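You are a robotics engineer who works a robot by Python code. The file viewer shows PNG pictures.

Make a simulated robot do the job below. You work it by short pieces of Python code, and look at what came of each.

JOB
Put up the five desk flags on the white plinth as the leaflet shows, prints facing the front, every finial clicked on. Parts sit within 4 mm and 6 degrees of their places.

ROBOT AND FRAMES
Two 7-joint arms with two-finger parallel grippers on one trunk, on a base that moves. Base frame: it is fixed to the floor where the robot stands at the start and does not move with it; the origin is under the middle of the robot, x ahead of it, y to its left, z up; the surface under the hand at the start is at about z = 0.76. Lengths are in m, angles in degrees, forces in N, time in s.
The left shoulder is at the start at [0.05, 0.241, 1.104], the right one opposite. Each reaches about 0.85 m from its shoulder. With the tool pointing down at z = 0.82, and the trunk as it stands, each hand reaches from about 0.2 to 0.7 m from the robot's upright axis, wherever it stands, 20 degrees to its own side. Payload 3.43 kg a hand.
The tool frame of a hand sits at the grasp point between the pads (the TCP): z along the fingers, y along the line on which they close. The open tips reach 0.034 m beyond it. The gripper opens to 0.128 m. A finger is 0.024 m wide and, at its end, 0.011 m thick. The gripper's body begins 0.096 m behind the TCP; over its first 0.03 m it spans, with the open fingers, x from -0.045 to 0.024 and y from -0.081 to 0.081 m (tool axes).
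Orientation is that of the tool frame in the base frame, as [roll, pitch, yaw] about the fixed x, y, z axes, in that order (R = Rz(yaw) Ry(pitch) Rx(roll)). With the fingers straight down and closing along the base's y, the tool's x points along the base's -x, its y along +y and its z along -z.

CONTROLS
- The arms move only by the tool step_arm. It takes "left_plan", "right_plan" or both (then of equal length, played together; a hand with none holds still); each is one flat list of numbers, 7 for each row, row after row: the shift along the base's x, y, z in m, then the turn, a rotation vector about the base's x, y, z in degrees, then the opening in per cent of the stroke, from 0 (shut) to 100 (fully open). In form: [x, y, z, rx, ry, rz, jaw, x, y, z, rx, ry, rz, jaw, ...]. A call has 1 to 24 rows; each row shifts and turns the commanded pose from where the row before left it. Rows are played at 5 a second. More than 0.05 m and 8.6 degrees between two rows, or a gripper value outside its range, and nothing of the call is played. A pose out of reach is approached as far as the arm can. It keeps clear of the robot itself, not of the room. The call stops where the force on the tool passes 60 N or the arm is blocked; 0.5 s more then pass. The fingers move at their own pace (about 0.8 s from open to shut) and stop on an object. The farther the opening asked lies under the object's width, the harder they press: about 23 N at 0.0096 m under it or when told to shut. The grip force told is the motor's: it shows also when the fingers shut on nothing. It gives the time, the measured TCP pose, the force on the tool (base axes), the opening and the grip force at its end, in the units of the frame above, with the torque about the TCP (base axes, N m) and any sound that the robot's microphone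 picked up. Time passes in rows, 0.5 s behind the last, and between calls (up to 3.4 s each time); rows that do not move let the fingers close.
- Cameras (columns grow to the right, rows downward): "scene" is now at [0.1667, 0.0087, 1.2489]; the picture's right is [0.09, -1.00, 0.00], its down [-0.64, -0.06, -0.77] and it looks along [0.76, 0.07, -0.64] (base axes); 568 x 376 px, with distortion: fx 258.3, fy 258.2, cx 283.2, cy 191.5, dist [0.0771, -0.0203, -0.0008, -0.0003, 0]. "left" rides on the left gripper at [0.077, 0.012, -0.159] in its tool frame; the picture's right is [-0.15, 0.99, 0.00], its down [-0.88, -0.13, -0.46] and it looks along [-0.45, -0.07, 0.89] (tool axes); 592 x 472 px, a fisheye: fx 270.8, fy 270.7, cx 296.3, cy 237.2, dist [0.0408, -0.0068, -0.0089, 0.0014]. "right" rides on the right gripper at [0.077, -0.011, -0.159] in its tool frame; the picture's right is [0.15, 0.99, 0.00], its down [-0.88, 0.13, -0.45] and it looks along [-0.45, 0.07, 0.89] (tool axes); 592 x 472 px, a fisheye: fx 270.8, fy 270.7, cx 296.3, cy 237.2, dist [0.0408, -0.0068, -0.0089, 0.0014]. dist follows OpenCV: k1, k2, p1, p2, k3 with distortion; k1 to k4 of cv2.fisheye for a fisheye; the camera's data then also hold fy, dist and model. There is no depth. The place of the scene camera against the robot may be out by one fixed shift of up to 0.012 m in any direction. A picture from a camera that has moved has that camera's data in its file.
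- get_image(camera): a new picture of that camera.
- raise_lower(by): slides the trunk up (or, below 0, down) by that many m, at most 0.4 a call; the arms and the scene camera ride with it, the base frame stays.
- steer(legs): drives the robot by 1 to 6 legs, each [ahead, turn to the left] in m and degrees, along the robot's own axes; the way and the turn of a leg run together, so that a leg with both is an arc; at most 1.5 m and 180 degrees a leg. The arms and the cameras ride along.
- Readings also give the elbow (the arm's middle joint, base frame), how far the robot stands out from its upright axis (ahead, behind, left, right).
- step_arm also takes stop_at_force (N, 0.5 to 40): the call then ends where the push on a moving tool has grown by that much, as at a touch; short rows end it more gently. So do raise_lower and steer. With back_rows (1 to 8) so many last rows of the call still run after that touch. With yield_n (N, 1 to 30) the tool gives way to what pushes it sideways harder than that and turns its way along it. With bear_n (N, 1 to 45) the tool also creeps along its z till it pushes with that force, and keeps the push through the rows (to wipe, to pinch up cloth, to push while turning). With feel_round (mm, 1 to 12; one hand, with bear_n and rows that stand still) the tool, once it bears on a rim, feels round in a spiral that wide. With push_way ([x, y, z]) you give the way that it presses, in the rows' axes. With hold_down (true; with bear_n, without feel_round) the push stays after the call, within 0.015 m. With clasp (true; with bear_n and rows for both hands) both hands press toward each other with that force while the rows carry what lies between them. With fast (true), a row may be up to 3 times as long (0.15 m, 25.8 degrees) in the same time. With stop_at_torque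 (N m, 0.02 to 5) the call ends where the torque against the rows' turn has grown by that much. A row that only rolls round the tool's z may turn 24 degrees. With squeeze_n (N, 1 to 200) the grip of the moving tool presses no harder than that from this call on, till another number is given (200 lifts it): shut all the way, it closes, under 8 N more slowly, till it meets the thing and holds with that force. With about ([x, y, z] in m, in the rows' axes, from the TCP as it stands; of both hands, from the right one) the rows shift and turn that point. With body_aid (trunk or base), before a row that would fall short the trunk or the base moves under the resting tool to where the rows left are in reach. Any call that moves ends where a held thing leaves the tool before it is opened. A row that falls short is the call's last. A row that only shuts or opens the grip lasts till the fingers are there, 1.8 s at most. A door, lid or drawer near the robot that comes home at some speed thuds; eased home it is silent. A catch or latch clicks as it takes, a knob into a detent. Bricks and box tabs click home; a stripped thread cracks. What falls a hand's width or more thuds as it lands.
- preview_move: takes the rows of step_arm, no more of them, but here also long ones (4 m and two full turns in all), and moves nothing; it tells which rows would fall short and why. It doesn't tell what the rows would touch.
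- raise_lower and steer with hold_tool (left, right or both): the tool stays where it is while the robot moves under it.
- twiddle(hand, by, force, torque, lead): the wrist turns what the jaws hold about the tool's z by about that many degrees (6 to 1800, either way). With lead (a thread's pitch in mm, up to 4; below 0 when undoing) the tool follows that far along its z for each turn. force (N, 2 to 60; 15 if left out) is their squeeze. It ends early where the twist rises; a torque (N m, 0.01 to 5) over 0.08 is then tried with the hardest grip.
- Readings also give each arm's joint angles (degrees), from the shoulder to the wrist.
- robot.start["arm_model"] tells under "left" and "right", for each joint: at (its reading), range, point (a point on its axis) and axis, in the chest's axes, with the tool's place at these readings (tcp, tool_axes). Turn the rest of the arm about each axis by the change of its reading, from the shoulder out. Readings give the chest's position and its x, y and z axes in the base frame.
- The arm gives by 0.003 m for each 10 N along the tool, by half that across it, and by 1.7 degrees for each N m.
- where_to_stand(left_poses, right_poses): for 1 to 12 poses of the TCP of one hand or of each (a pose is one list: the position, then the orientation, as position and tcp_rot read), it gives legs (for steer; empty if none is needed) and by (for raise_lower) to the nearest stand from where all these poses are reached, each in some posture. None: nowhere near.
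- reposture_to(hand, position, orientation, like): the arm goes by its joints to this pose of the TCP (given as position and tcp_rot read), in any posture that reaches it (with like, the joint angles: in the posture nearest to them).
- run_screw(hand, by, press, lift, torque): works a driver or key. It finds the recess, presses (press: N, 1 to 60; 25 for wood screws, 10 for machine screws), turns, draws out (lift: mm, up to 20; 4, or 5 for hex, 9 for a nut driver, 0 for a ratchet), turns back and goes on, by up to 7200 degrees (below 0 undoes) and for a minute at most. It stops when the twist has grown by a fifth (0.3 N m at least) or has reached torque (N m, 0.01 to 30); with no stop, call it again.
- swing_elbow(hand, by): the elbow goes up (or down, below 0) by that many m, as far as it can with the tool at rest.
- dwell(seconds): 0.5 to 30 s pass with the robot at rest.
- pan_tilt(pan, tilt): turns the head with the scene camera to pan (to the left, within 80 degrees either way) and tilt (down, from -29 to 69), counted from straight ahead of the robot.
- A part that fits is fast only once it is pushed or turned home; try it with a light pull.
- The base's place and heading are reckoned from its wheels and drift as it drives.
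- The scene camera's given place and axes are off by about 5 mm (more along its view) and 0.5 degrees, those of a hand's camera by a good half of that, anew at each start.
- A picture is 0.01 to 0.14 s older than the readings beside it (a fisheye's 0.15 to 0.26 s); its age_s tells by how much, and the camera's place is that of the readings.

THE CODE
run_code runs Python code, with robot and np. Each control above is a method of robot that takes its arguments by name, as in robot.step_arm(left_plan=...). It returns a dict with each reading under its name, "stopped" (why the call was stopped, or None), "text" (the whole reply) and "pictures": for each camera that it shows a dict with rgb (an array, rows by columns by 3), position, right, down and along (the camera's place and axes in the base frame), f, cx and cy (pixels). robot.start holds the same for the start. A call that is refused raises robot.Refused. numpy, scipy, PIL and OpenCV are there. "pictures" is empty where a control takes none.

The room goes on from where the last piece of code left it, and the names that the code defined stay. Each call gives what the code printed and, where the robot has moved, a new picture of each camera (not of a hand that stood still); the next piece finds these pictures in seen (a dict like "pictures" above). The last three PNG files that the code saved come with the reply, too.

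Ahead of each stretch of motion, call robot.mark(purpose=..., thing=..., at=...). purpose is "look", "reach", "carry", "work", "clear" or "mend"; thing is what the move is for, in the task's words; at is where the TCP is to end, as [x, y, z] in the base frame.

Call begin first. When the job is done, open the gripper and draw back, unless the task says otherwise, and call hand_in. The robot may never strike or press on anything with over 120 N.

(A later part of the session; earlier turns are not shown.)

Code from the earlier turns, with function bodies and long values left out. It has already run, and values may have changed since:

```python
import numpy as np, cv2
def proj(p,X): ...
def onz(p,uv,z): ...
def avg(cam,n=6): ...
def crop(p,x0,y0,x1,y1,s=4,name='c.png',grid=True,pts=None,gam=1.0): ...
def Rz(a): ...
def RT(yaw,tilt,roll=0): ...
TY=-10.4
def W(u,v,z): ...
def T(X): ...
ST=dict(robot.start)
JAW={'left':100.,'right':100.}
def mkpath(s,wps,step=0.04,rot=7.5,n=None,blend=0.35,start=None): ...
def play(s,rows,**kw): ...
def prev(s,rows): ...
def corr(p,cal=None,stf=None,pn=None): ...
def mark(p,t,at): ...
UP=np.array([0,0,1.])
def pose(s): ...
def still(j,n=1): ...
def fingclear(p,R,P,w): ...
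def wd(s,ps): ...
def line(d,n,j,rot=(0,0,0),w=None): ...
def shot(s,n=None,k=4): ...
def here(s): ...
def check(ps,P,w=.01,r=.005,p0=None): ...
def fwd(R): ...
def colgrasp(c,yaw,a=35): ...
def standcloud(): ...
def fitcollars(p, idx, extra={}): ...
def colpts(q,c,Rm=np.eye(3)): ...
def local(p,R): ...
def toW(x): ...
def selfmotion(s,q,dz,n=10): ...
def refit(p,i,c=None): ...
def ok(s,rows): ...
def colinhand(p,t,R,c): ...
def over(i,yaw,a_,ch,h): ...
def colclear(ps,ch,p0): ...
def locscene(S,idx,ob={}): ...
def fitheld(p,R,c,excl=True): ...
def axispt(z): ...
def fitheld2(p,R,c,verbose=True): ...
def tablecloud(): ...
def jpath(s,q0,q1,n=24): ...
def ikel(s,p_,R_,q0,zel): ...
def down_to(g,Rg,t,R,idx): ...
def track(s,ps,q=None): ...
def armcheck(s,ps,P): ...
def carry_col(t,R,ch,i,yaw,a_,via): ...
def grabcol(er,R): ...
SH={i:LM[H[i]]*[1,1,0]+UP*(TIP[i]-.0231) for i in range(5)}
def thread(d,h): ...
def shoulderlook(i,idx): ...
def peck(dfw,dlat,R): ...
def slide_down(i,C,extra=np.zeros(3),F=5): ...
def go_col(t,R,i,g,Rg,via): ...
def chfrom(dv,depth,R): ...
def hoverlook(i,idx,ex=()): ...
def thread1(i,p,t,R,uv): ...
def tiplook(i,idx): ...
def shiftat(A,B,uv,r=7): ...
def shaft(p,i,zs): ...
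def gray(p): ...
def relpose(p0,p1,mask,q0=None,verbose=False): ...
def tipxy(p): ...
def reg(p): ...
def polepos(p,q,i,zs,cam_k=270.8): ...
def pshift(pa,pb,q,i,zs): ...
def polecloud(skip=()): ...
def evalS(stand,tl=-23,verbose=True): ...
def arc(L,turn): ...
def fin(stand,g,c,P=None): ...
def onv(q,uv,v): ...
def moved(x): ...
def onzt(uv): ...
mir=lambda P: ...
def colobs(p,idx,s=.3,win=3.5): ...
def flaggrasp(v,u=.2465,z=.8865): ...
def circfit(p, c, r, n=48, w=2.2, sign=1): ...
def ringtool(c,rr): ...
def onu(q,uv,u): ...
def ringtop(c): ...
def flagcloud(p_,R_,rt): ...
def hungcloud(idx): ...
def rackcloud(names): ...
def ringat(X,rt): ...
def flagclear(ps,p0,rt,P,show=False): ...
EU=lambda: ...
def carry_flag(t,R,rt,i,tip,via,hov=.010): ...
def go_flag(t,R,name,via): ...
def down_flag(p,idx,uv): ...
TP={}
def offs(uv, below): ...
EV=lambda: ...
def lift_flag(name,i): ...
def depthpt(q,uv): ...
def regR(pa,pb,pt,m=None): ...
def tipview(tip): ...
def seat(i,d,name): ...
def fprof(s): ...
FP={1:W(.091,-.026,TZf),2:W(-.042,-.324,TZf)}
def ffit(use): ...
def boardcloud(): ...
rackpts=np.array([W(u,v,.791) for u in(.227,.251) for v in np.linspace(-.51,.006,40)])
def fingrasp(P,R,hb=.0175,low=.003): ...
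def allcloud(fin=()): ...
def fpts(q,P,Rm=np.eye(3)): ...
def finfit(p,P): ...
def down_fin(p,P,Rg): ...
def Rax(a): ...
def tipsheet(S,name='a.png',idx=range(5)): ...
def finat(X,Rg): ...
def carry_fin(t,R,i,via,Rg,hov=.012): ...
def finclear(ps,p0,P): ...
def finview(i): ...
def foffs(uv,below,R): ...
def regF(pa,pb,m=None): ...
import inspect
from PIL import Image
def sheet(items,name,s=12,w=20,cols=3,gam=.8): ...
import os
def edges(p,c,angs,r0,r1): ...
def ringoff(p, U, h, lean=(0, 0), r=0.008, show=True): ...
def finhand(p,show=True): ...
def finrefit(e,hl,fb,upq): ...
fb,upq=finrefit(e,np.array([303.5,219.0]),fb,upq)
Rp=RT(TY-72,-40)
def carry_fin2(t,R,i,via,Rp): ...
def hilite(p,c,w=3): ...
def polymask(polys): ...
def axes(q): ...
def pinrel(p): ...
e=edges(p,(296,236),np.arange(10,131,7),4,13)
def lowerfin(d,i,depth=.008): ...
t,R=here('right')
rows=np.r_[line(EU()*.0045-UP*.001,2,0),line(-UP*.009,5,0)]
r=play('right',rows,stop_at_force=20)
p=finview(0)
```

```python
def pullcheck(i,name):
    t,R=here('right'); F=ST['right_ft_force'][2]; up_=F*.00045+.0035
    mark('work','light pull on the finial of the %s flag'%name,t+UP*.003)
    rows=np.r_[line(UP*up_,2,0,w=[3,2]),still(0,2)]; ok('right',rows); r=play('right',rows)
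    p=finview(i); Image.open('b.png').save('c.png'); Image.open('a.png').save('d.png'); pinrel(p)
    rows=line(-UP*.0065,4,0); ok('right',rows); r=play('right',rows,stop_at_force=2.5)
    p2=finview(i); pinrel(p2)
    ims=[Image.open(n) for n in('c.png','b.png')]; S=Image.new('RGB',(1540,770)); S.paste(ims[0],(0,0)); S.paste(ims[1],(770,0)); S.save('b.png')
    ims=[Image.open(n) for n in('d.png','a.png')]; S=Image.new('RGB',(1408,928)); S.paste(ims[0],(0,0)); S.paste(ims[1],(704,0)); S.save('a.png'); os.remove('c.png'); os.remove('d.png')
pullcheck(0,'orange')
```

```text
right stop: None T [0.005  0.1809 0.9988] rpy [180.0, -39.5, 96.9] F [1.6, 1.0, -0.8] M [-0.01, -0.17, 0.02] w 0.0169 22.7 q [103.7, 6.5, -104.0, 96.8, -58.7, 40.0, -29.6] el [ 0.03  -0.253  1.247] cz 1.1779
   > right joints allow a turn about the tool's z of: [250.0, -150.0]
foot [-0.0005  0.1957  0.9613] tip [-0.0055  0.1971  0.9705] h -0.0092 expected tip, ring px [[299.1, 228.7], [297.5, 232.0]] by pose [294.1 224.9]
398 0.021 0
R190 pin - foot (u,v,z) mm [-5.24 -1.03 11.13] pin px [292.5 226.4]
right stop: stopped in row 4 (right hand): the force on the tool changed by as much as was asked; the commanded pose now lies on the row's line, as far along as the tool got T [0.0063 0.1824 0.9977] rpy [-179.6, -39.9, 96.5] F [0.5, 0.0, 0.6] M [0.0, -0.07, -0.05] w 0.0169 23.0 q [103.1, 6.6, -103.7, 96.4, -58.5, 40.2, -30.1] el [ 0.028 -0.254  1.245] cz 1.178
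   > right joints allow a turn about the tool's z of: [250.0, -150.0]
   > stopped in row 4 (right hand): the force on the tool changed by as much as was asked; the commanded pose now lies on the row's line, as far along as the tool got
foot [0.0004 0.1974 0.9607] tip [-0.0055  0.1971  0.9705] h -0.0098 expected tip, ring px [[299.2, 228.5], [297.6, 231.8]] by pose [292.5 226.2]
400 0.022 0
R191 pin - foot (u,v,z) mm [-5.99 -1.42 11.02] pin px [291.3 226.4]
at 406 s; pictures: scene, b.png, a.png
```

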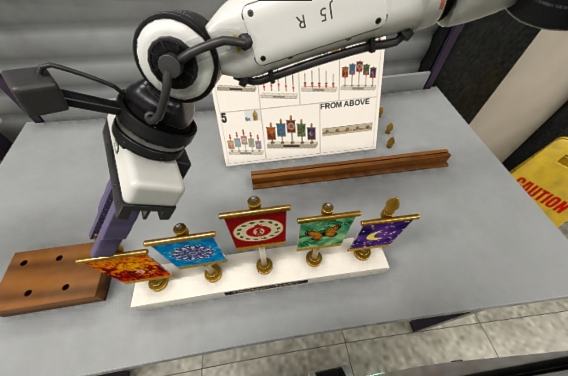

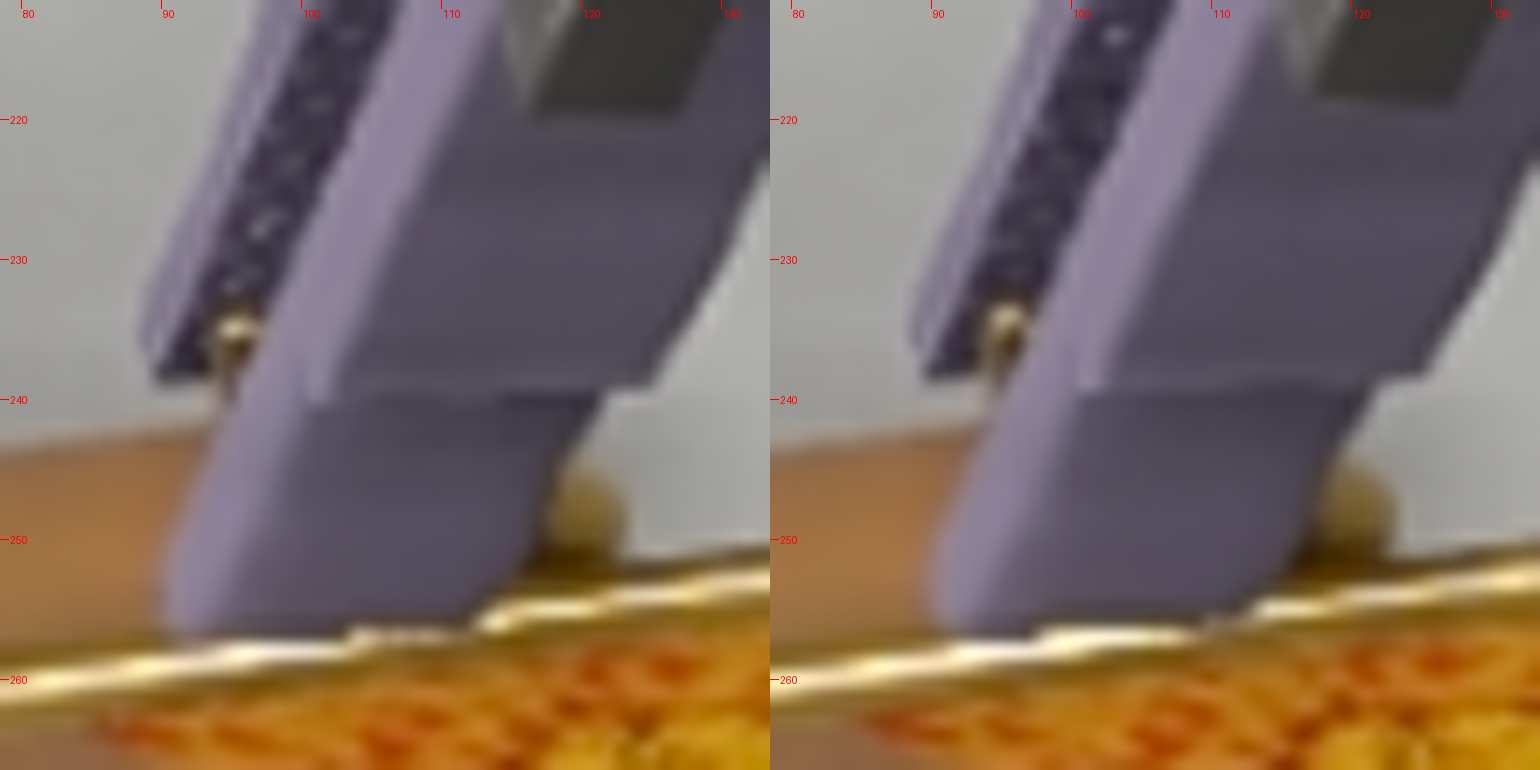

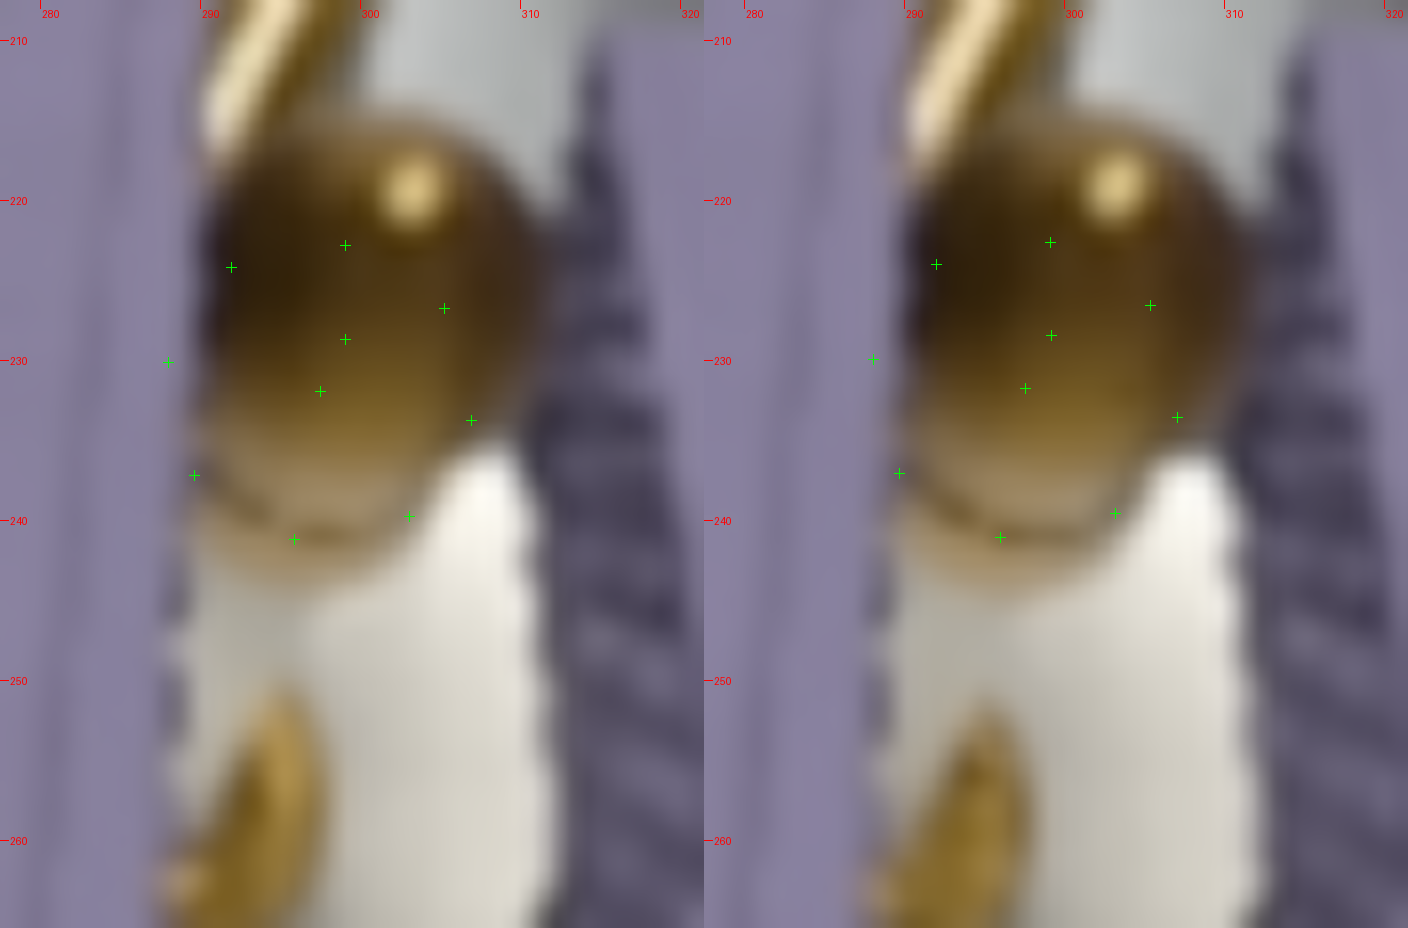

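```python
t,R=here('right'); P5=FP[5].copy(); CL=allcloud(fin=(0,4))
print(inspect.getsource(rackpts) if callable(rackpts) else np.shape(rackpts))
BC=boardcloud()
Rg=RT(TY-160,-40); g,zg=fingrasp(P5,Rg); JAW['right']=32
rows,ps=mkpath('right',[(t+UP*.07,R,32,.015),(W(.12,.10,1.08),RT(TY-80,-40)),(W(.19,-.30,1.03),RT(TY-140,-40)),(g+UP*.10-EU()*.02,Rg),(g+UP*.04,Rg)],start=(t,R),step=.046)
check(ps[2:]+[(g,Rg)],CL,w=.021,p0=ps[1]); check(ps+[(g,Rg)],BC,w=.021,p0=(t,R)); armcheck('right',ps+[(g,Rg)],np.r_[CL,BC]); print(wd('right',ps+[(g,Rg)])); print(prev('right',rows)[:300]); print(rows[:4].round(3))
```

```text
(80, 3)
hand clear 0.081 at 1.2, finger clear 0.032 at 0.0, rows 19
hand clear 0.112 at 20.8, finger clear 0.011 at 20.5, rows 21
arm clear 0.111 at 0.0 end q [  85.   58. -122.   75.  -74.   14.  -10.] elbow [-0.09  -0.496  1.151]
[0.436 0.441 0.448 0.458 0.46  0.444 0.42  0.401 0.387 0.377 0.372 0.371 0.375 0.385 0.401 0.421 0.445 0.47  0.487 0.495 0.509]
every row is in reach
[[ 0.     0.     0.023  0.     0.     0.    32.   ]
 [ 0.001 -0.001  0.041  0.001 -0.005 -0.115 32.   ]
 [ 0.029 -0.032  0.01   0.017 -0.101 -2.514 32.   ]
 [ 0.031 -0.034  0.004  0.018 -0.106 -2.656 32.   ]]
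at 406 s; pictures: scene
```

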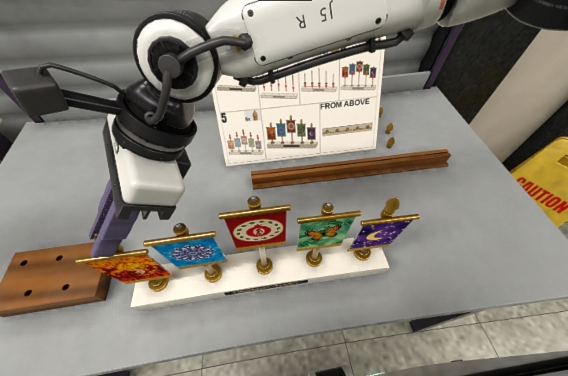

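```python
check(ps+[(g,Rg)],rackpts,w=.021,p0=(t,R))
mark('clear','finial on the orange flag\'s pole',t+UP*.06)
r=play('right',np.r_[still(32),rows[:2]])
if not r['stopped']:
    mark('reach','third finial',g); r=play('right',rows[2:])
p=shot('right',k=8); P5=finfit(p,P5)
S=avg('scene',10); crop(S,60,180,430,330,3,'b.png')
```

```text
hand clear 0.046 at 20.8, finger clear 0.011 at 20.8, rows 21
right stop: None T [0.0035 0.1806 1.0625] rpy [-179.7, -39.9, 96.5] F [0.2, 0.1, 0.5] M [-0.01, -0.01, 0.02] w 0.0412 0.1 q [108.2, 7.9, -97.9, 95.8, -54.3, 46.7, -28.5] el [ 0.018 -0.263  1.273] cz 1.178
   > right joints allow a turn about the tool's z of: [270.0, -150.0]
right stop: None T [ 0.2913 -0.3938  0.8357] rpy [179.9, -39.9, 8.9] F [0.6, -0.3, 0.4] M [0.05, -0.02, -0.01] w 0.0412 0.1 q [89.2, 61.8, -120.2, 79.5, -80.8, 19.8, -4.8] el [-0.105 -0.507  1.168] cz 1.18
   > right joints allow a turn about the tool's z of: [200.0, -170.0]
finial [ 0.3091 -0.3873  0.7607] 60 0.21 0.07
at 411 s; pictures: scene, right, a.png, b.png
```

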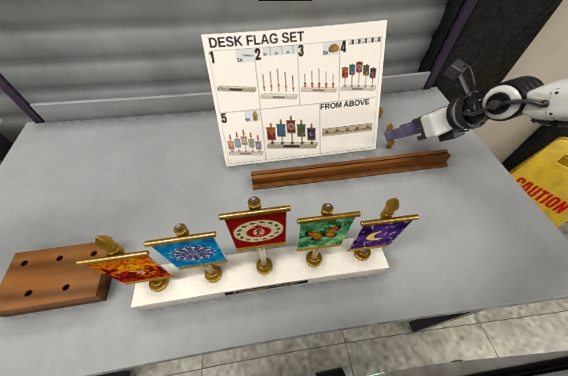

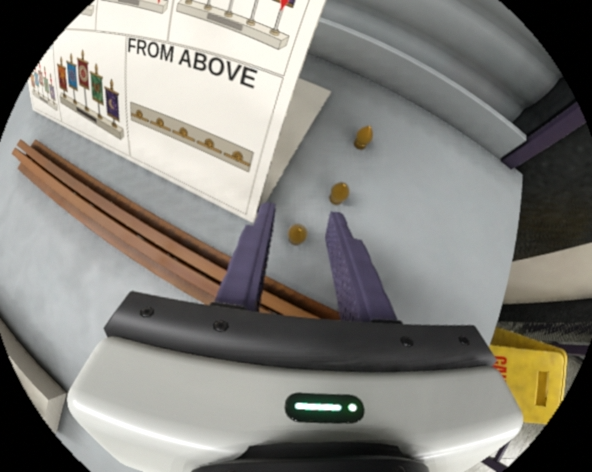

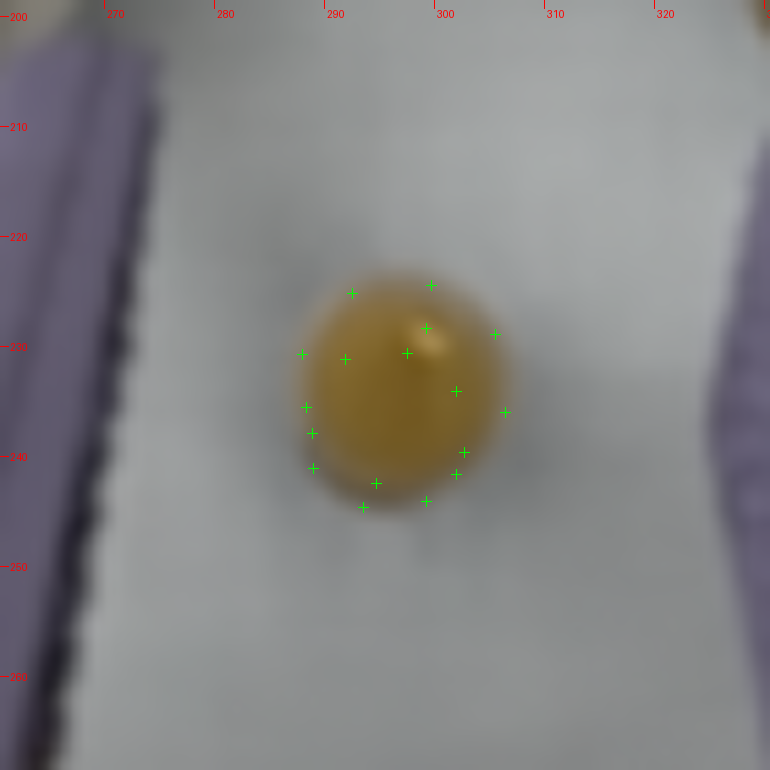

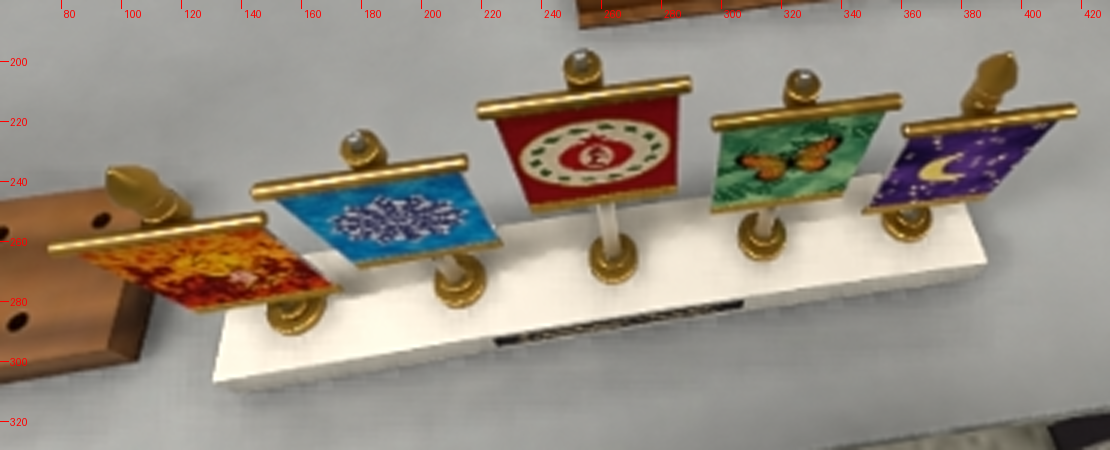

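```python
q=corr(p); C=np.ravel(onz(q,np.array([252.,222.]),.761)); print('leaflet corner',T(C))
for k in (4,3): FP[k]=finfit(p,FP[k])
g,zg=fingrasp(P5,Rg); cl=fingclear(g,Rg,np.array([C+(EU()*.57+UP)*z for z in np.linspace(0,.08,30)]),.021); print('gap',cl)
if cl>.006: p,P5=down_fin(p,P5,Rg)
```

```text
leaflet corner [ 0.3032 -0.3429  0.761 ]
finial [ 0.3652 -0.4051  0.7607] 60 0.13 0.17
finial [ 0.4399 -0.4029  0.7607] 55 0.16 0.15
gap 0.018206810054043263
[ 0.0033 -0.0003 -0.0387]
right stop: None T [ 0.2967 -0.3932  0.7975] rpy [179.9, -39.9, 8.9] F [-0.1, -0.1, -0.5] M [-0.02, 0.02, -0.02] w 0.0412 0.1 q [81.9, 58.5, -117.2, 73.7, -76.0, 16.4, -10.6] el [-0.091 -0.497  1.145] cz 1.18
   > right joints allow a turn about the tool's z of: [230.0, -160.0]
finial [ 0.3094 -0.3872  0.7607] 27 0.15 0.21
bulb in tool [-2.1 -0.3 24.9] want z 0.02514078987880932
at 413 s; pictures: scene, right, a.png
```

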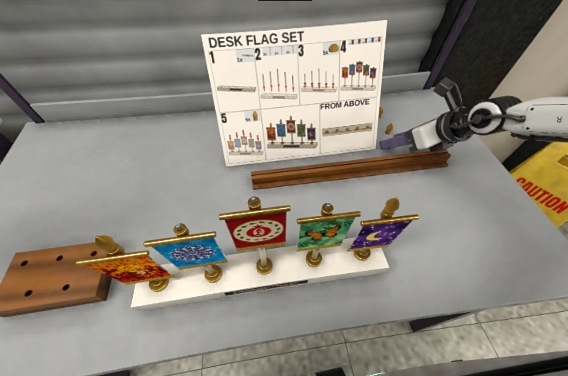

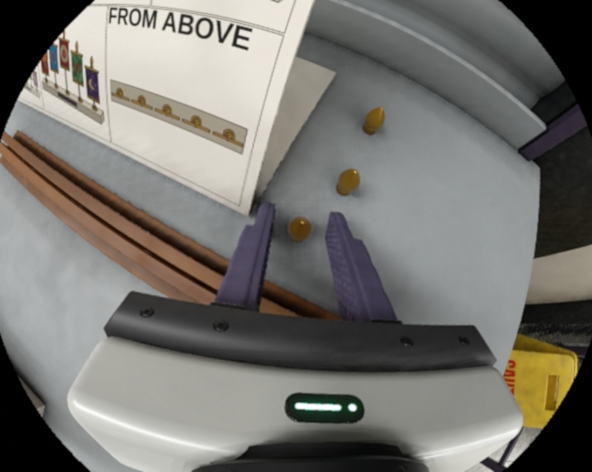

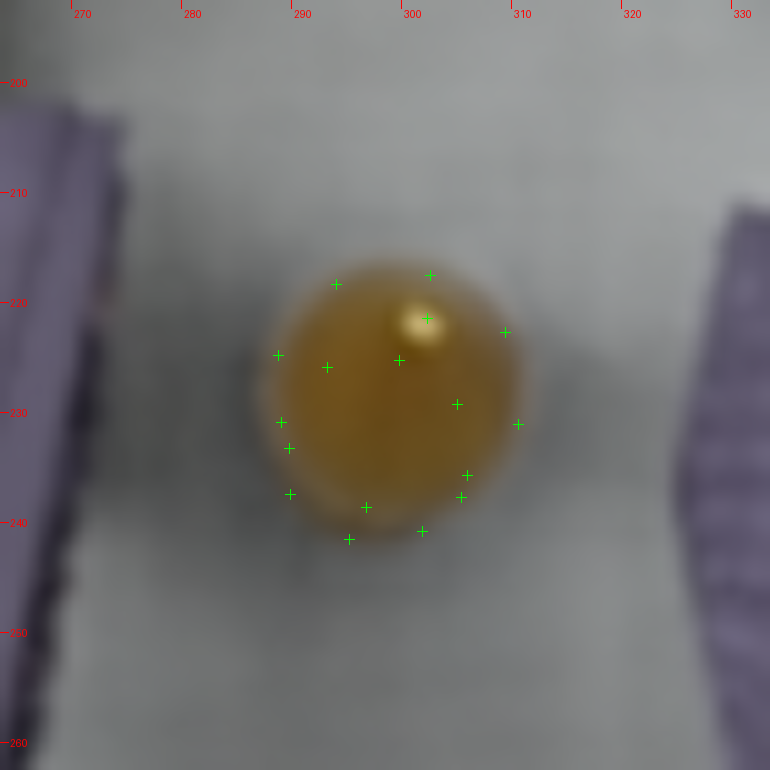

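```python
def takefin(p,P,i,name,lift=None):
    global fb,upq
    fb=p['tR'].T@(P-p['tp']); fb[1]=.0003; upq=p['tR'].T@UP
    mark('carry','finial to the %s flag\'s pole'%name,finat(TP[i]+UP*.02,Rp))
    rows=np.r_[still(0),line(UP*.04 if lift is None else lift,2,0,w=[1,2])]; ok('right',rows); r=play('right',rows)
    p=shot('right',k=12); e,hl=finhand(p); return p,e,hl
p,e,hl=takefin(p,P5,1,'blue')
```

```text
right stop: None T [ 0.2939 -0.3924  0.8388] rpy [179.8, -39.9, 9.0] F [-0.5, 0.9, -0.4] M [0.01, -0.03, -0.02] w 0.0169 23.6 q [88.8, 61.7, -119.0, 79.2, -81.2, 20.6, -4.6] el [-0.1   -0.505  1.165] cz 1.18
   > right joints allow a turn about the tool's z of: [200.0, -170.0]
edge res [-0.8  -0.8  -0.75 -0.73 -0.62 -0.56 -0.56 -0.53 -0.51 -0.73 -0.7  -0.52 -0.53  1.38  1.3   1.31  1.4   1.46  1.33  1.23  1.15  1.    0.99  0.97  0.98  0.92]
tip highlight [302.71 221.02] model [303.2  221.57]
at 415 s; pictures: scene, right, a.png
```

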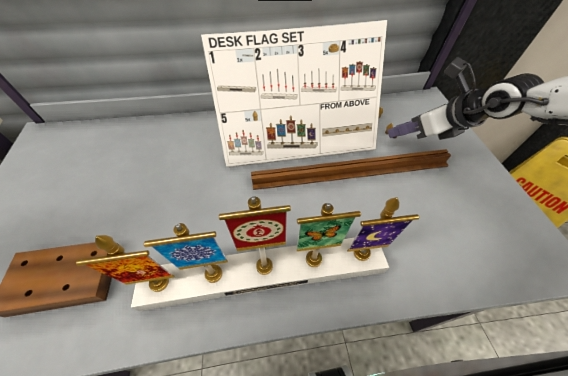

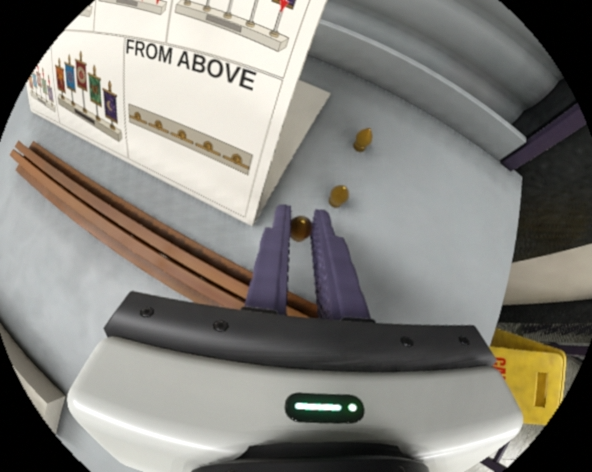

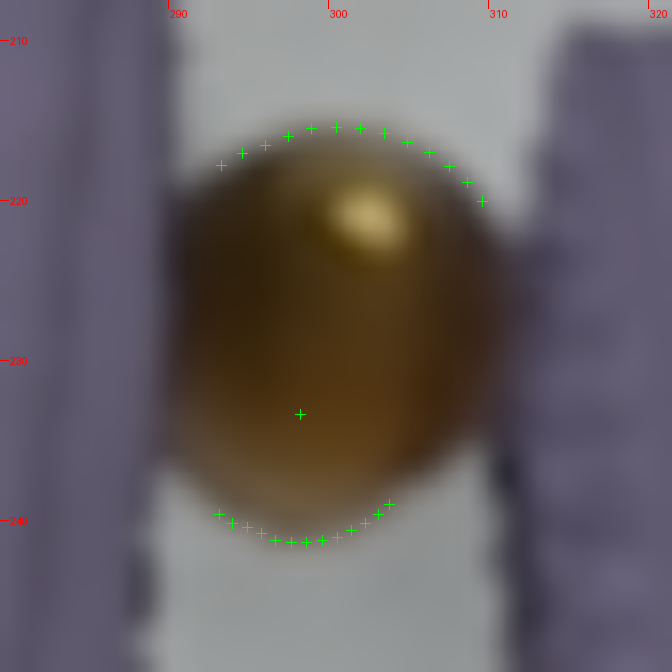

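```python
fb,upq=finrefit(e,np.array([303.0,220.3]),fb,upq); print(fb,Rp@upq)
t,R=here('right')
rows,ps=carry_fin2(t,R,1,[(W(.26,-.38,.93),RT(TY-155,-40)),(W(.16,-.22,1.06),RT(TY-115,-40)),(W(.06,.085,1.10),Rp)],Rp)
a=check(ps,CL,w=.009,p0=(t,R)); b=check(ps,BC,w=.009,p0=(t,R)); c=finclear(ps,(t,R),np.r_[CL,BC]); d=armcheck('right',ps,np.r_[CL,BC]); ok('right',rows); print(wd('right',ps))
e_=finat(TP[1]-UP*.012,Rp); check([(e_,Rp)],CL,w=.021,p0=(e_+UP*.01,Rp))
if min(a,b)>.012 and d>.04 and c.min()>.006:
    r=play('right',rows)
    p=shot('right',k=12); q=corr(p); c=np.ravel(proj(q,TP[1])); print(p['name'],c)
    crop(p,276,208,322,266,16,'a.png',pts=[c],gam=.8)
```

```text
foot shift mm [ 0.63 -0.29  0.53] tilt deg 0.23 rms 0.74 foot px [298.03 232.41]
[-0.0127  0.      0.0388] [ 0.0053 -0.0011  1.    ]
hand clear 0.064 at 17.8, finger clear 0.020 at 17.8, rows 19
hand clear 0.139 at 0.0, finger clear 0.025 at 0.0, rows 19
finial clear [34, 53, 79, 109, 139, 169, 167, 152, 139, 122, 111, 87, 79, 78, 54, 33, 18, 10, 10]
arm clear 0.166 at 18.8 end q [109.  25. -99. 111. -55.  47. -30.] elbow [ 0.005 -0.35   1.273]
[0.47  0.449 0.432 0.417 0.405 0.396 0.389 0.384 0.38  0.38  0.384 0.393 0.406 0.424 0.418 0.383 0.379 0.378 0.378]
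hand clear 0.035 at 0.8, finger clear 0.004 at 0.2, rows 1
right stop: None T [-0.0007  0.0923  1.0629] rpy [179.9, -39.8, 96.4] F [-1.3, 0.1, 0.3] M [0.03, 0.01, 0.0] w 0.0169 22.9 q [109.7, 24.6, -98.1, 110.4, -54.4, 48.1, -30.0] el [ 0.    -0.349  1.269] cz 1.1722
   > right joints allow a turn about the tool's z of: [280.0, -150.0]
R195 [292.8884 243.4395]
at 419 s; pictures: scene, right, a.png
```

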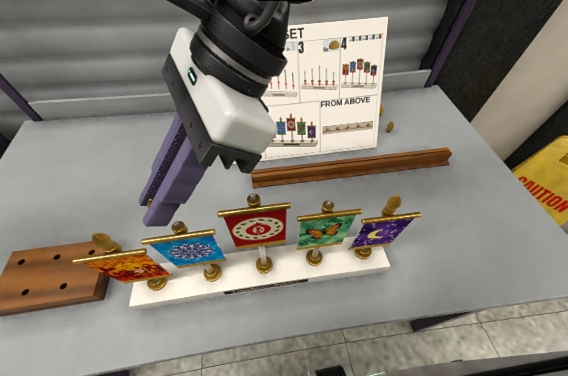

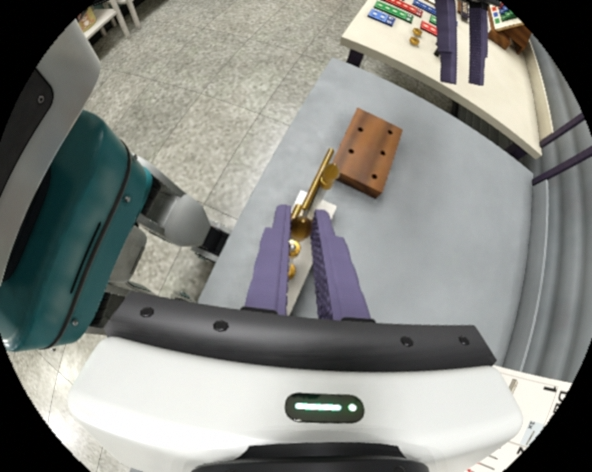

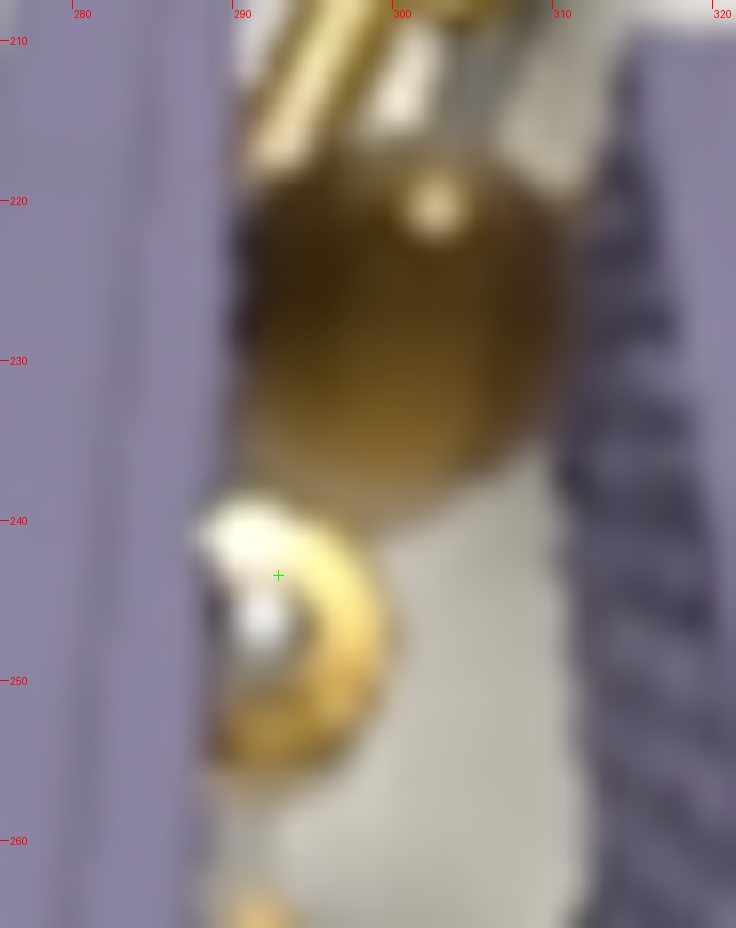

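```python
m1=polymask([[(140,15),(320,15),(335,50),(440,105),(520,175),(505,300),(375,300),(355,230),(345,190),(340,140),(315,140),(270,195),(240,225),(160,185),(110,110),(110,50)]])
PIN=(p,np.ravel(onz(q,np.array([291.9,246.0]),TP[1][2])),m1); print(T(PIN[1]))
def nearfin(p,i,h=.004):
    d=pinrel(p); mv=d+UP*h; rows=np.r_[line(mv*[1,1,0]+UP*-.006,2,0),line(UP*(mv[2]+.006),2,0,w=[2,1]),still(0)]
    ok('right',rows); r=play('right',rows)
    p=finview(i); d=pinrel(p); e=edges(p,(296,236),np.arange(10,131,7),4,13); ringoff(p,e[:,:2],-d[2],((TP[i]-SH[i])@Rz(TY))[:2]/(TP[i][2]-.78)); return p,d
p,d=nearfin(p,1)
```

```text
[-0.0052  0.0959  1.0045]
R195 pin - foot (u,v,z) mm [ -0.14  -8.66 -19.19] pin px [291.9 246. ]
right stop: None T [-0.0005  0.0828  1.0465] rpy [179.9, -39.8, 96.4] F [-0.9, 0.0, 0.0] M [-0.01, 0.01, -0.03] w 0.0169 23.3 q [108.4, 26.1, -99.4, 112.1, -56.0, 46.9, -30.6] el [ 0.002 -0.357  1.26 ] cz 1.1722
   > right joints allow a turn about the tool's z of: [280.0, -150.0]
foot [-0.0051  0.0974  1.0086] tip [-0.0053  0.0984  1.0045] h 0.0041 expected tip, ring px [[297.5, 233.6], [296.3, 236.4]] by pose [297.8 232.7]
400 0.018 0
R196 pin - foot (u,v,z) mm [-0.15  0.36 -5.51] pin px [297.4 233.5]
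R196 pin - foot (u,v) mm [-0.46  3.36] [0.0, -0.1, -0.2, -0.0, 0.0, 0.2, 0.3, -0.0, 1.7, 1.7, 2.0, -0.6, -0.4, -0.2, 0.5, 1.3, -4.1, -4.0]
at 420 s; pictures: scene, right, a.png, b.png
```

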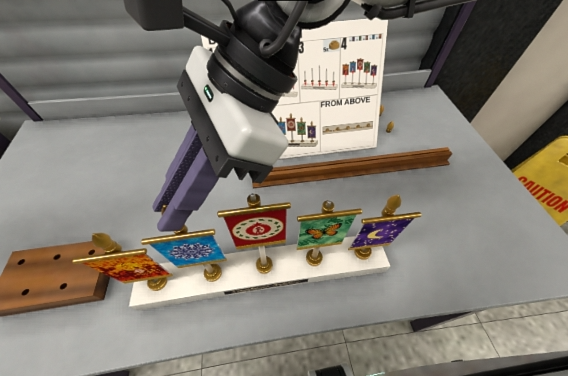

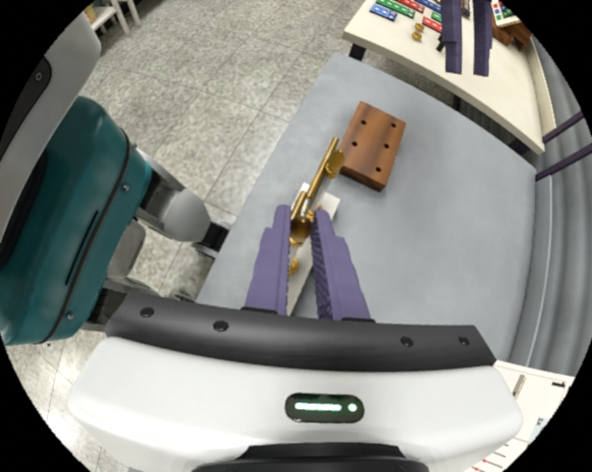

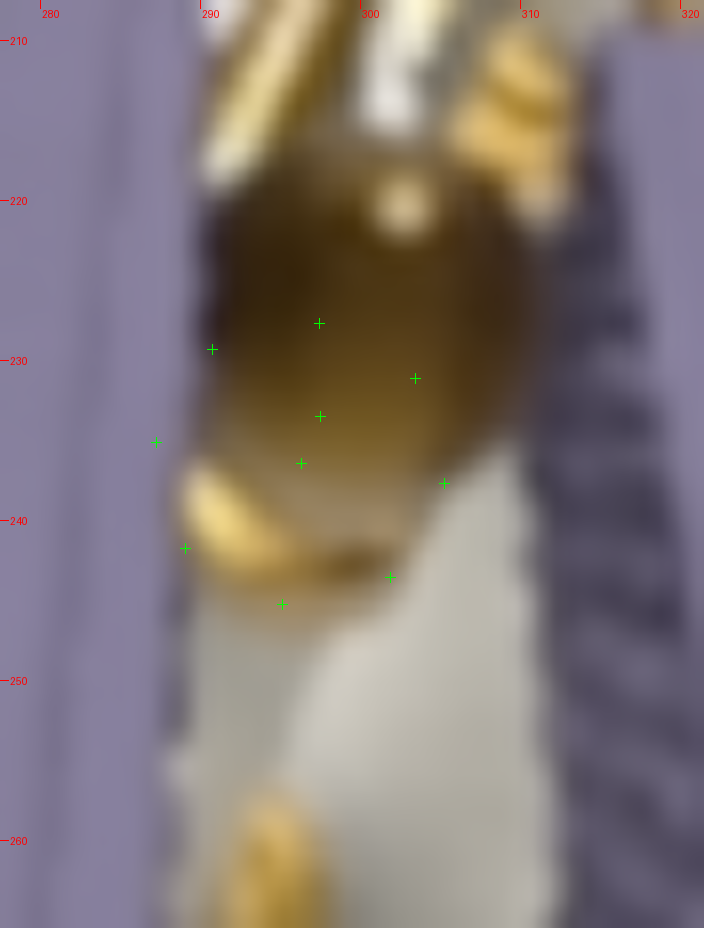

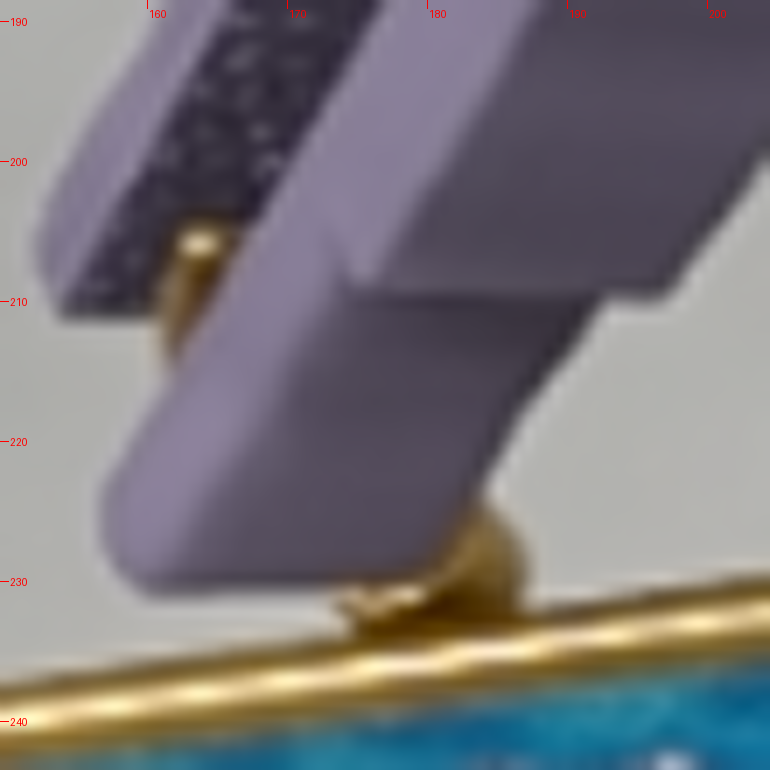

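```python
p,d=lowerfin(-EU()*.0004+EV()*.0002-UP*.0055,1,depth=.007)
```

```text
right stop: None T [0.0011 0.0819 1.0357] rpy [179.9, -39.8, 96.4] F [-0.2, -0.4, 2.1] M [0.07, 0.01, 0.0] w 0.0169 23.6 q [107.2, 26.1, -100.3, 112.3, -57.4, 45.8, -30.8] el [ 0.01  -0.358  1.253] cz 1.1722
   > right joints allow a turn about the tool's z of: [280.0, -150.0]
None
foot [-0.0044  0.0966  0.9974] tip [-0.0053  0.0984  1.0045] h -0.0071 expected tip, ring px [[298.9, 230.3], [297.6, 233.5]] by pose [299.7 228.5]
400 0.021 0
R197 pin - foot (u,v,z) mm [-0.6   0.8   8.31] pin px [298.7 228.8]
at 423 s; pictures: scene, right, a.png, b.png
```

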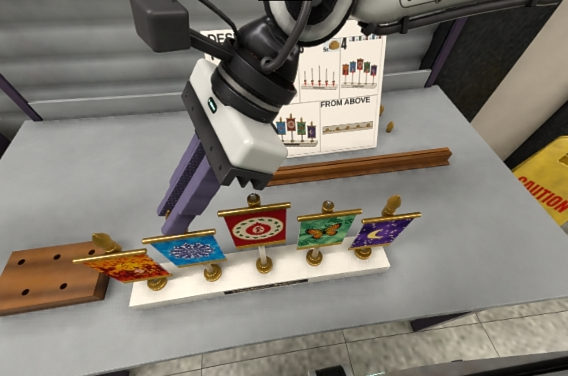

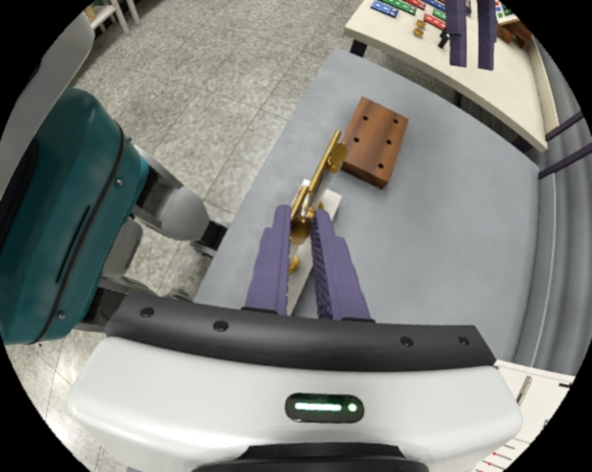

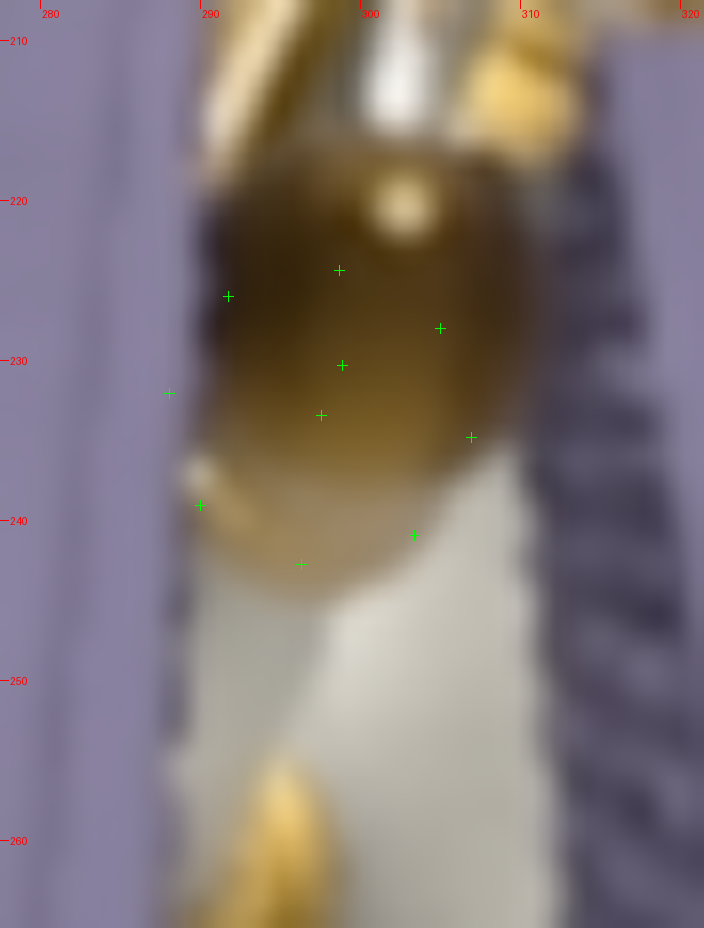

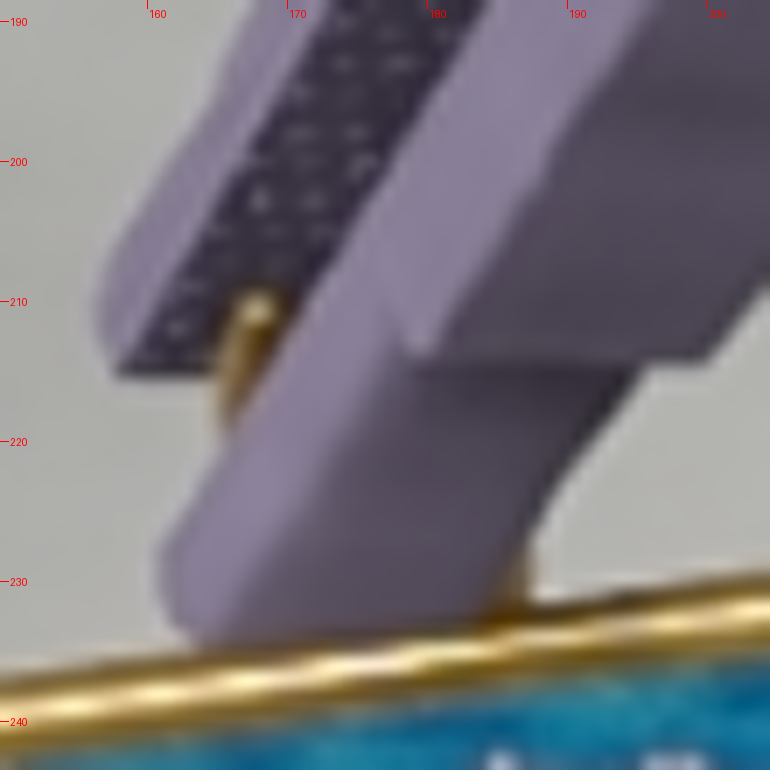

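```python
def pressfin(i,name,sh):
    t,R=here('right'); mark('work','press the finial home on the %s flag\'s pole'%name,t+sh-UP*.002)
    rows=np.r_[line(sh-UP*.001,2,0),line(-UP*.009,5,0)]
    ok('right',rows); r=play('right',rows,stop_at_force=20); print(r.get('heard'))
    p=finview(i); d=pinrel(p); return r
r=pressfin(1,'blue',EU()*.004+EV()*.0008)
```

```text
right stop: None T [0.0025 0.0817 1.0333] rpy [179.3, -40.8, 96.6] F [0.4, -0.1, 17.6] M [0.24, 0.06, 0.02] w 0.0169 22.6 q [106.2, 26.6, -100.3, 112.0, -57.7, 45.1, -31.7] el [ 0.004 -0.359  1.25 ] cz 1.173
   > right joints allow a turn about the tool's z of: [280.0, -150.0]
   > heard: snap
snap
foot [-0.0017  0.0973  0.9957] tip [-0.0053  0.0984  1.0045] h -0.0088 expected tip, ring px [[299.1, 229.8], [297.8, 233.0]] by pose [295.  227.1]
400 0.025 0
R198 pin - foot (u,v,z) mm [-4.63 -0.11  9.4 ] pin px [293.9 227.2]
at 425 s; pictures: scene, right, a.png, b.png
```

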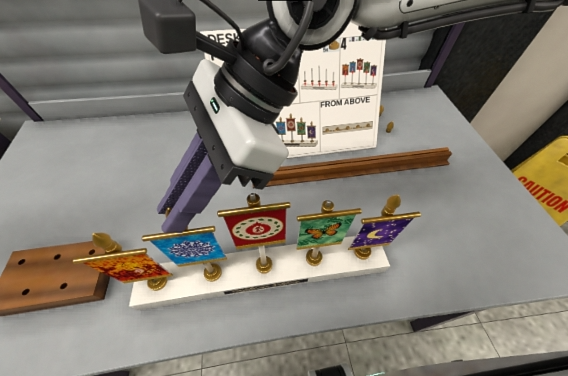

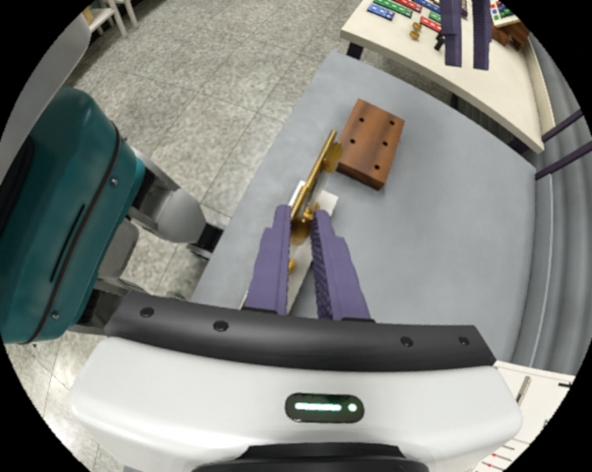

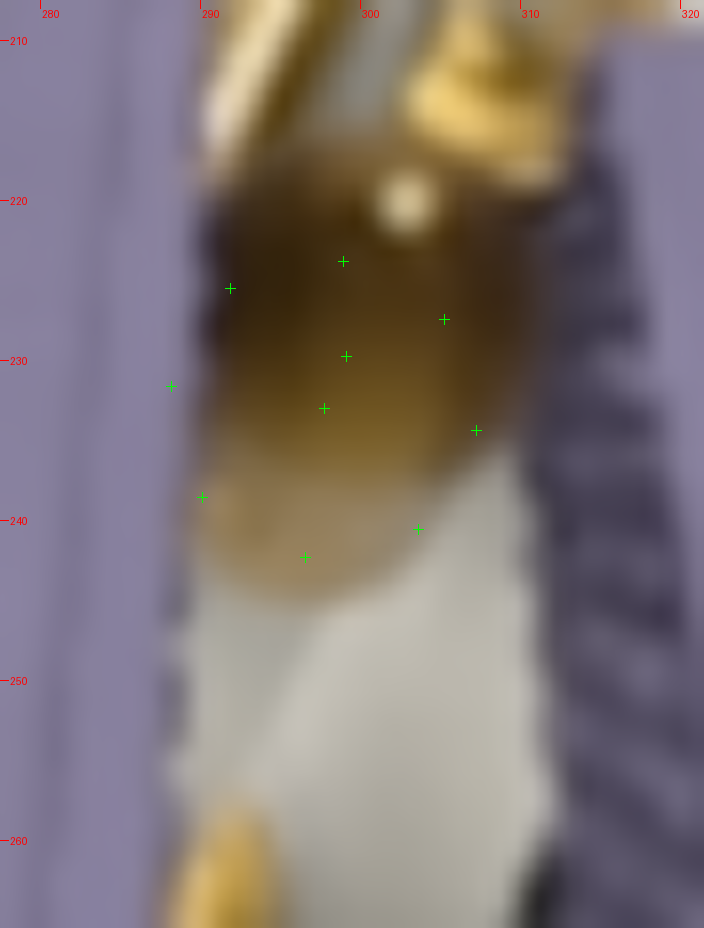

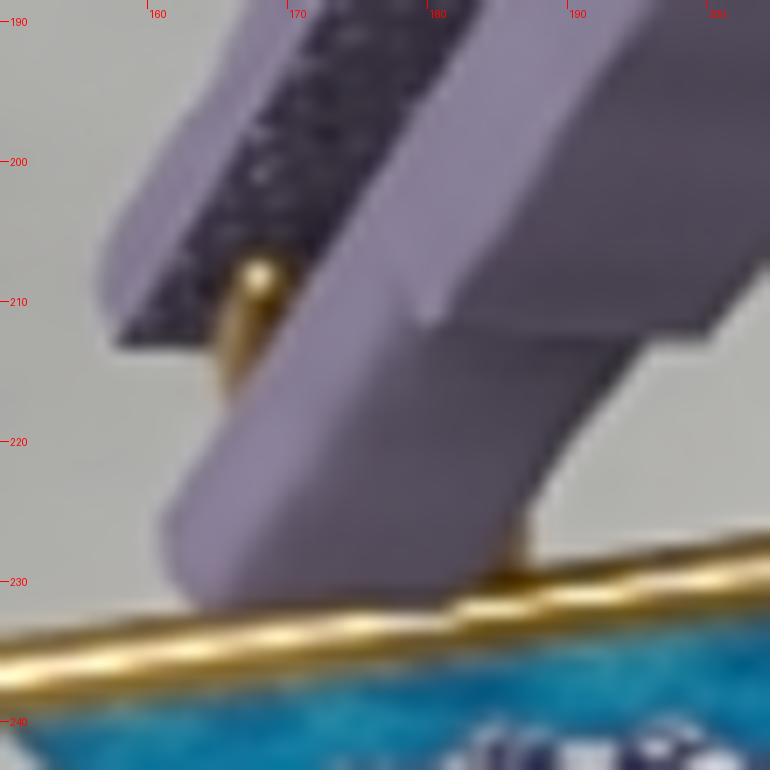

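```python
def pullcheck(i,name,sh=np.zeros(3)):
    t,R=here('right'); F=ST['right_ft_force'][2]; up_=F*.00045+.0052
    mark('work','light pull on the finial of the %s flag'%name,t+UP*.003)
    rows=np.r_[line(UP*up_,2,0,w=[3,2]),still(0,2)]; ok('right',rows); r=play('right',rows)
    p=finview(i); Image.open('b.png').save('c.png'); Image.open('a.png').save('d.png'); pinrel(p)
    rows=line(-UP*.008+sh,5,0); ok('right',rows); r=play('right',rows,stop_at_force=2.5)
    p2=finview(i); pinrel(p2)
    ims=[Image.open(n) for n in('c.png','b.png')]; S=Image.new('RGB',(1540,770)); S.paste(ims[0],(0,0)); S.paste(ims[1],(770,0)); S.save('b.png')
    ims=[Image.open(n) for n in('d.png','a.png')]; S=Image.new('RGB',(1408,928)); S.paste(ims[0],(0,0)); S.paste(ims[1],(704,0)); S.save('a.png'); os.remove('c.png'); os.remove('d.png')
pullcheck(1,'blue',EU()*.0005)
```

```text
right stop: None T [0.0023 0.0816 1.0376] rpy [179.9, -39.7, 96.4] F [0.5, 0.9, -0.5] M [-0.03, -0.07, -0.01] w 0.0169 23.6 q [107.2, 26.1, -99.8, 111.8, -57.2, 46.6, -30.9] el [ 0.002 -0.358  1.253] cz 1.1726
   > right joints allow a turn about the tool's z of: [280.0, -150.0]
foot [-0.0023  0.0969  1.0003] tip [-0.0053  0.0984  1.0045] h -0.0042 expected tip, ring px [[298.5, 231.2], [297.2, 234.3]] by pose [295.5 229.2]
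400 0.024 0
R199 pin - foot (u,v,z) mm [-3.35  0.71  5.88] pin px [295.3 228.2]
right stop: stopped in row 5 (right hand): the force on the tool changed by as much as was asked; the commanded pose now lies on the row's line, as far along as the tool got T [0.0025 0.0824 1.0339] rpy [-179.7, -39.9, 96.2] F [-0.3, 0.2, -0.2] M [0.01, -0.04, 0.04] w 0.0169 22.8 q [106.4, 26.0, -99.9, 111.4, -57.3, 46.5, -31.4] el [ 0.006 -0.357  1.25 ] cz 1.1726
   > right joints allow a turn about the tool's z of: [280.0, -150.0]
   > stopped in row 5 (right hand): the force on the tool changed by as much as was asked; the commanded pose now lies on the row's line, as far along as the tool got
foot [-0.0016  0.0975  0.9961] tip [-0.0053  0.0984  1.0045] h -0.0084 expected tip, ring px [[299.1, 229.9], [297.7, 233.1]] by pose [294.2 227.4]
400 0.025 0
R200 pin - foot (u,v,z) mm [-4.36  0.04  9.54] pin px [294.1 227.3]
at 428 s; pictures: scene, b.png, a.png
```

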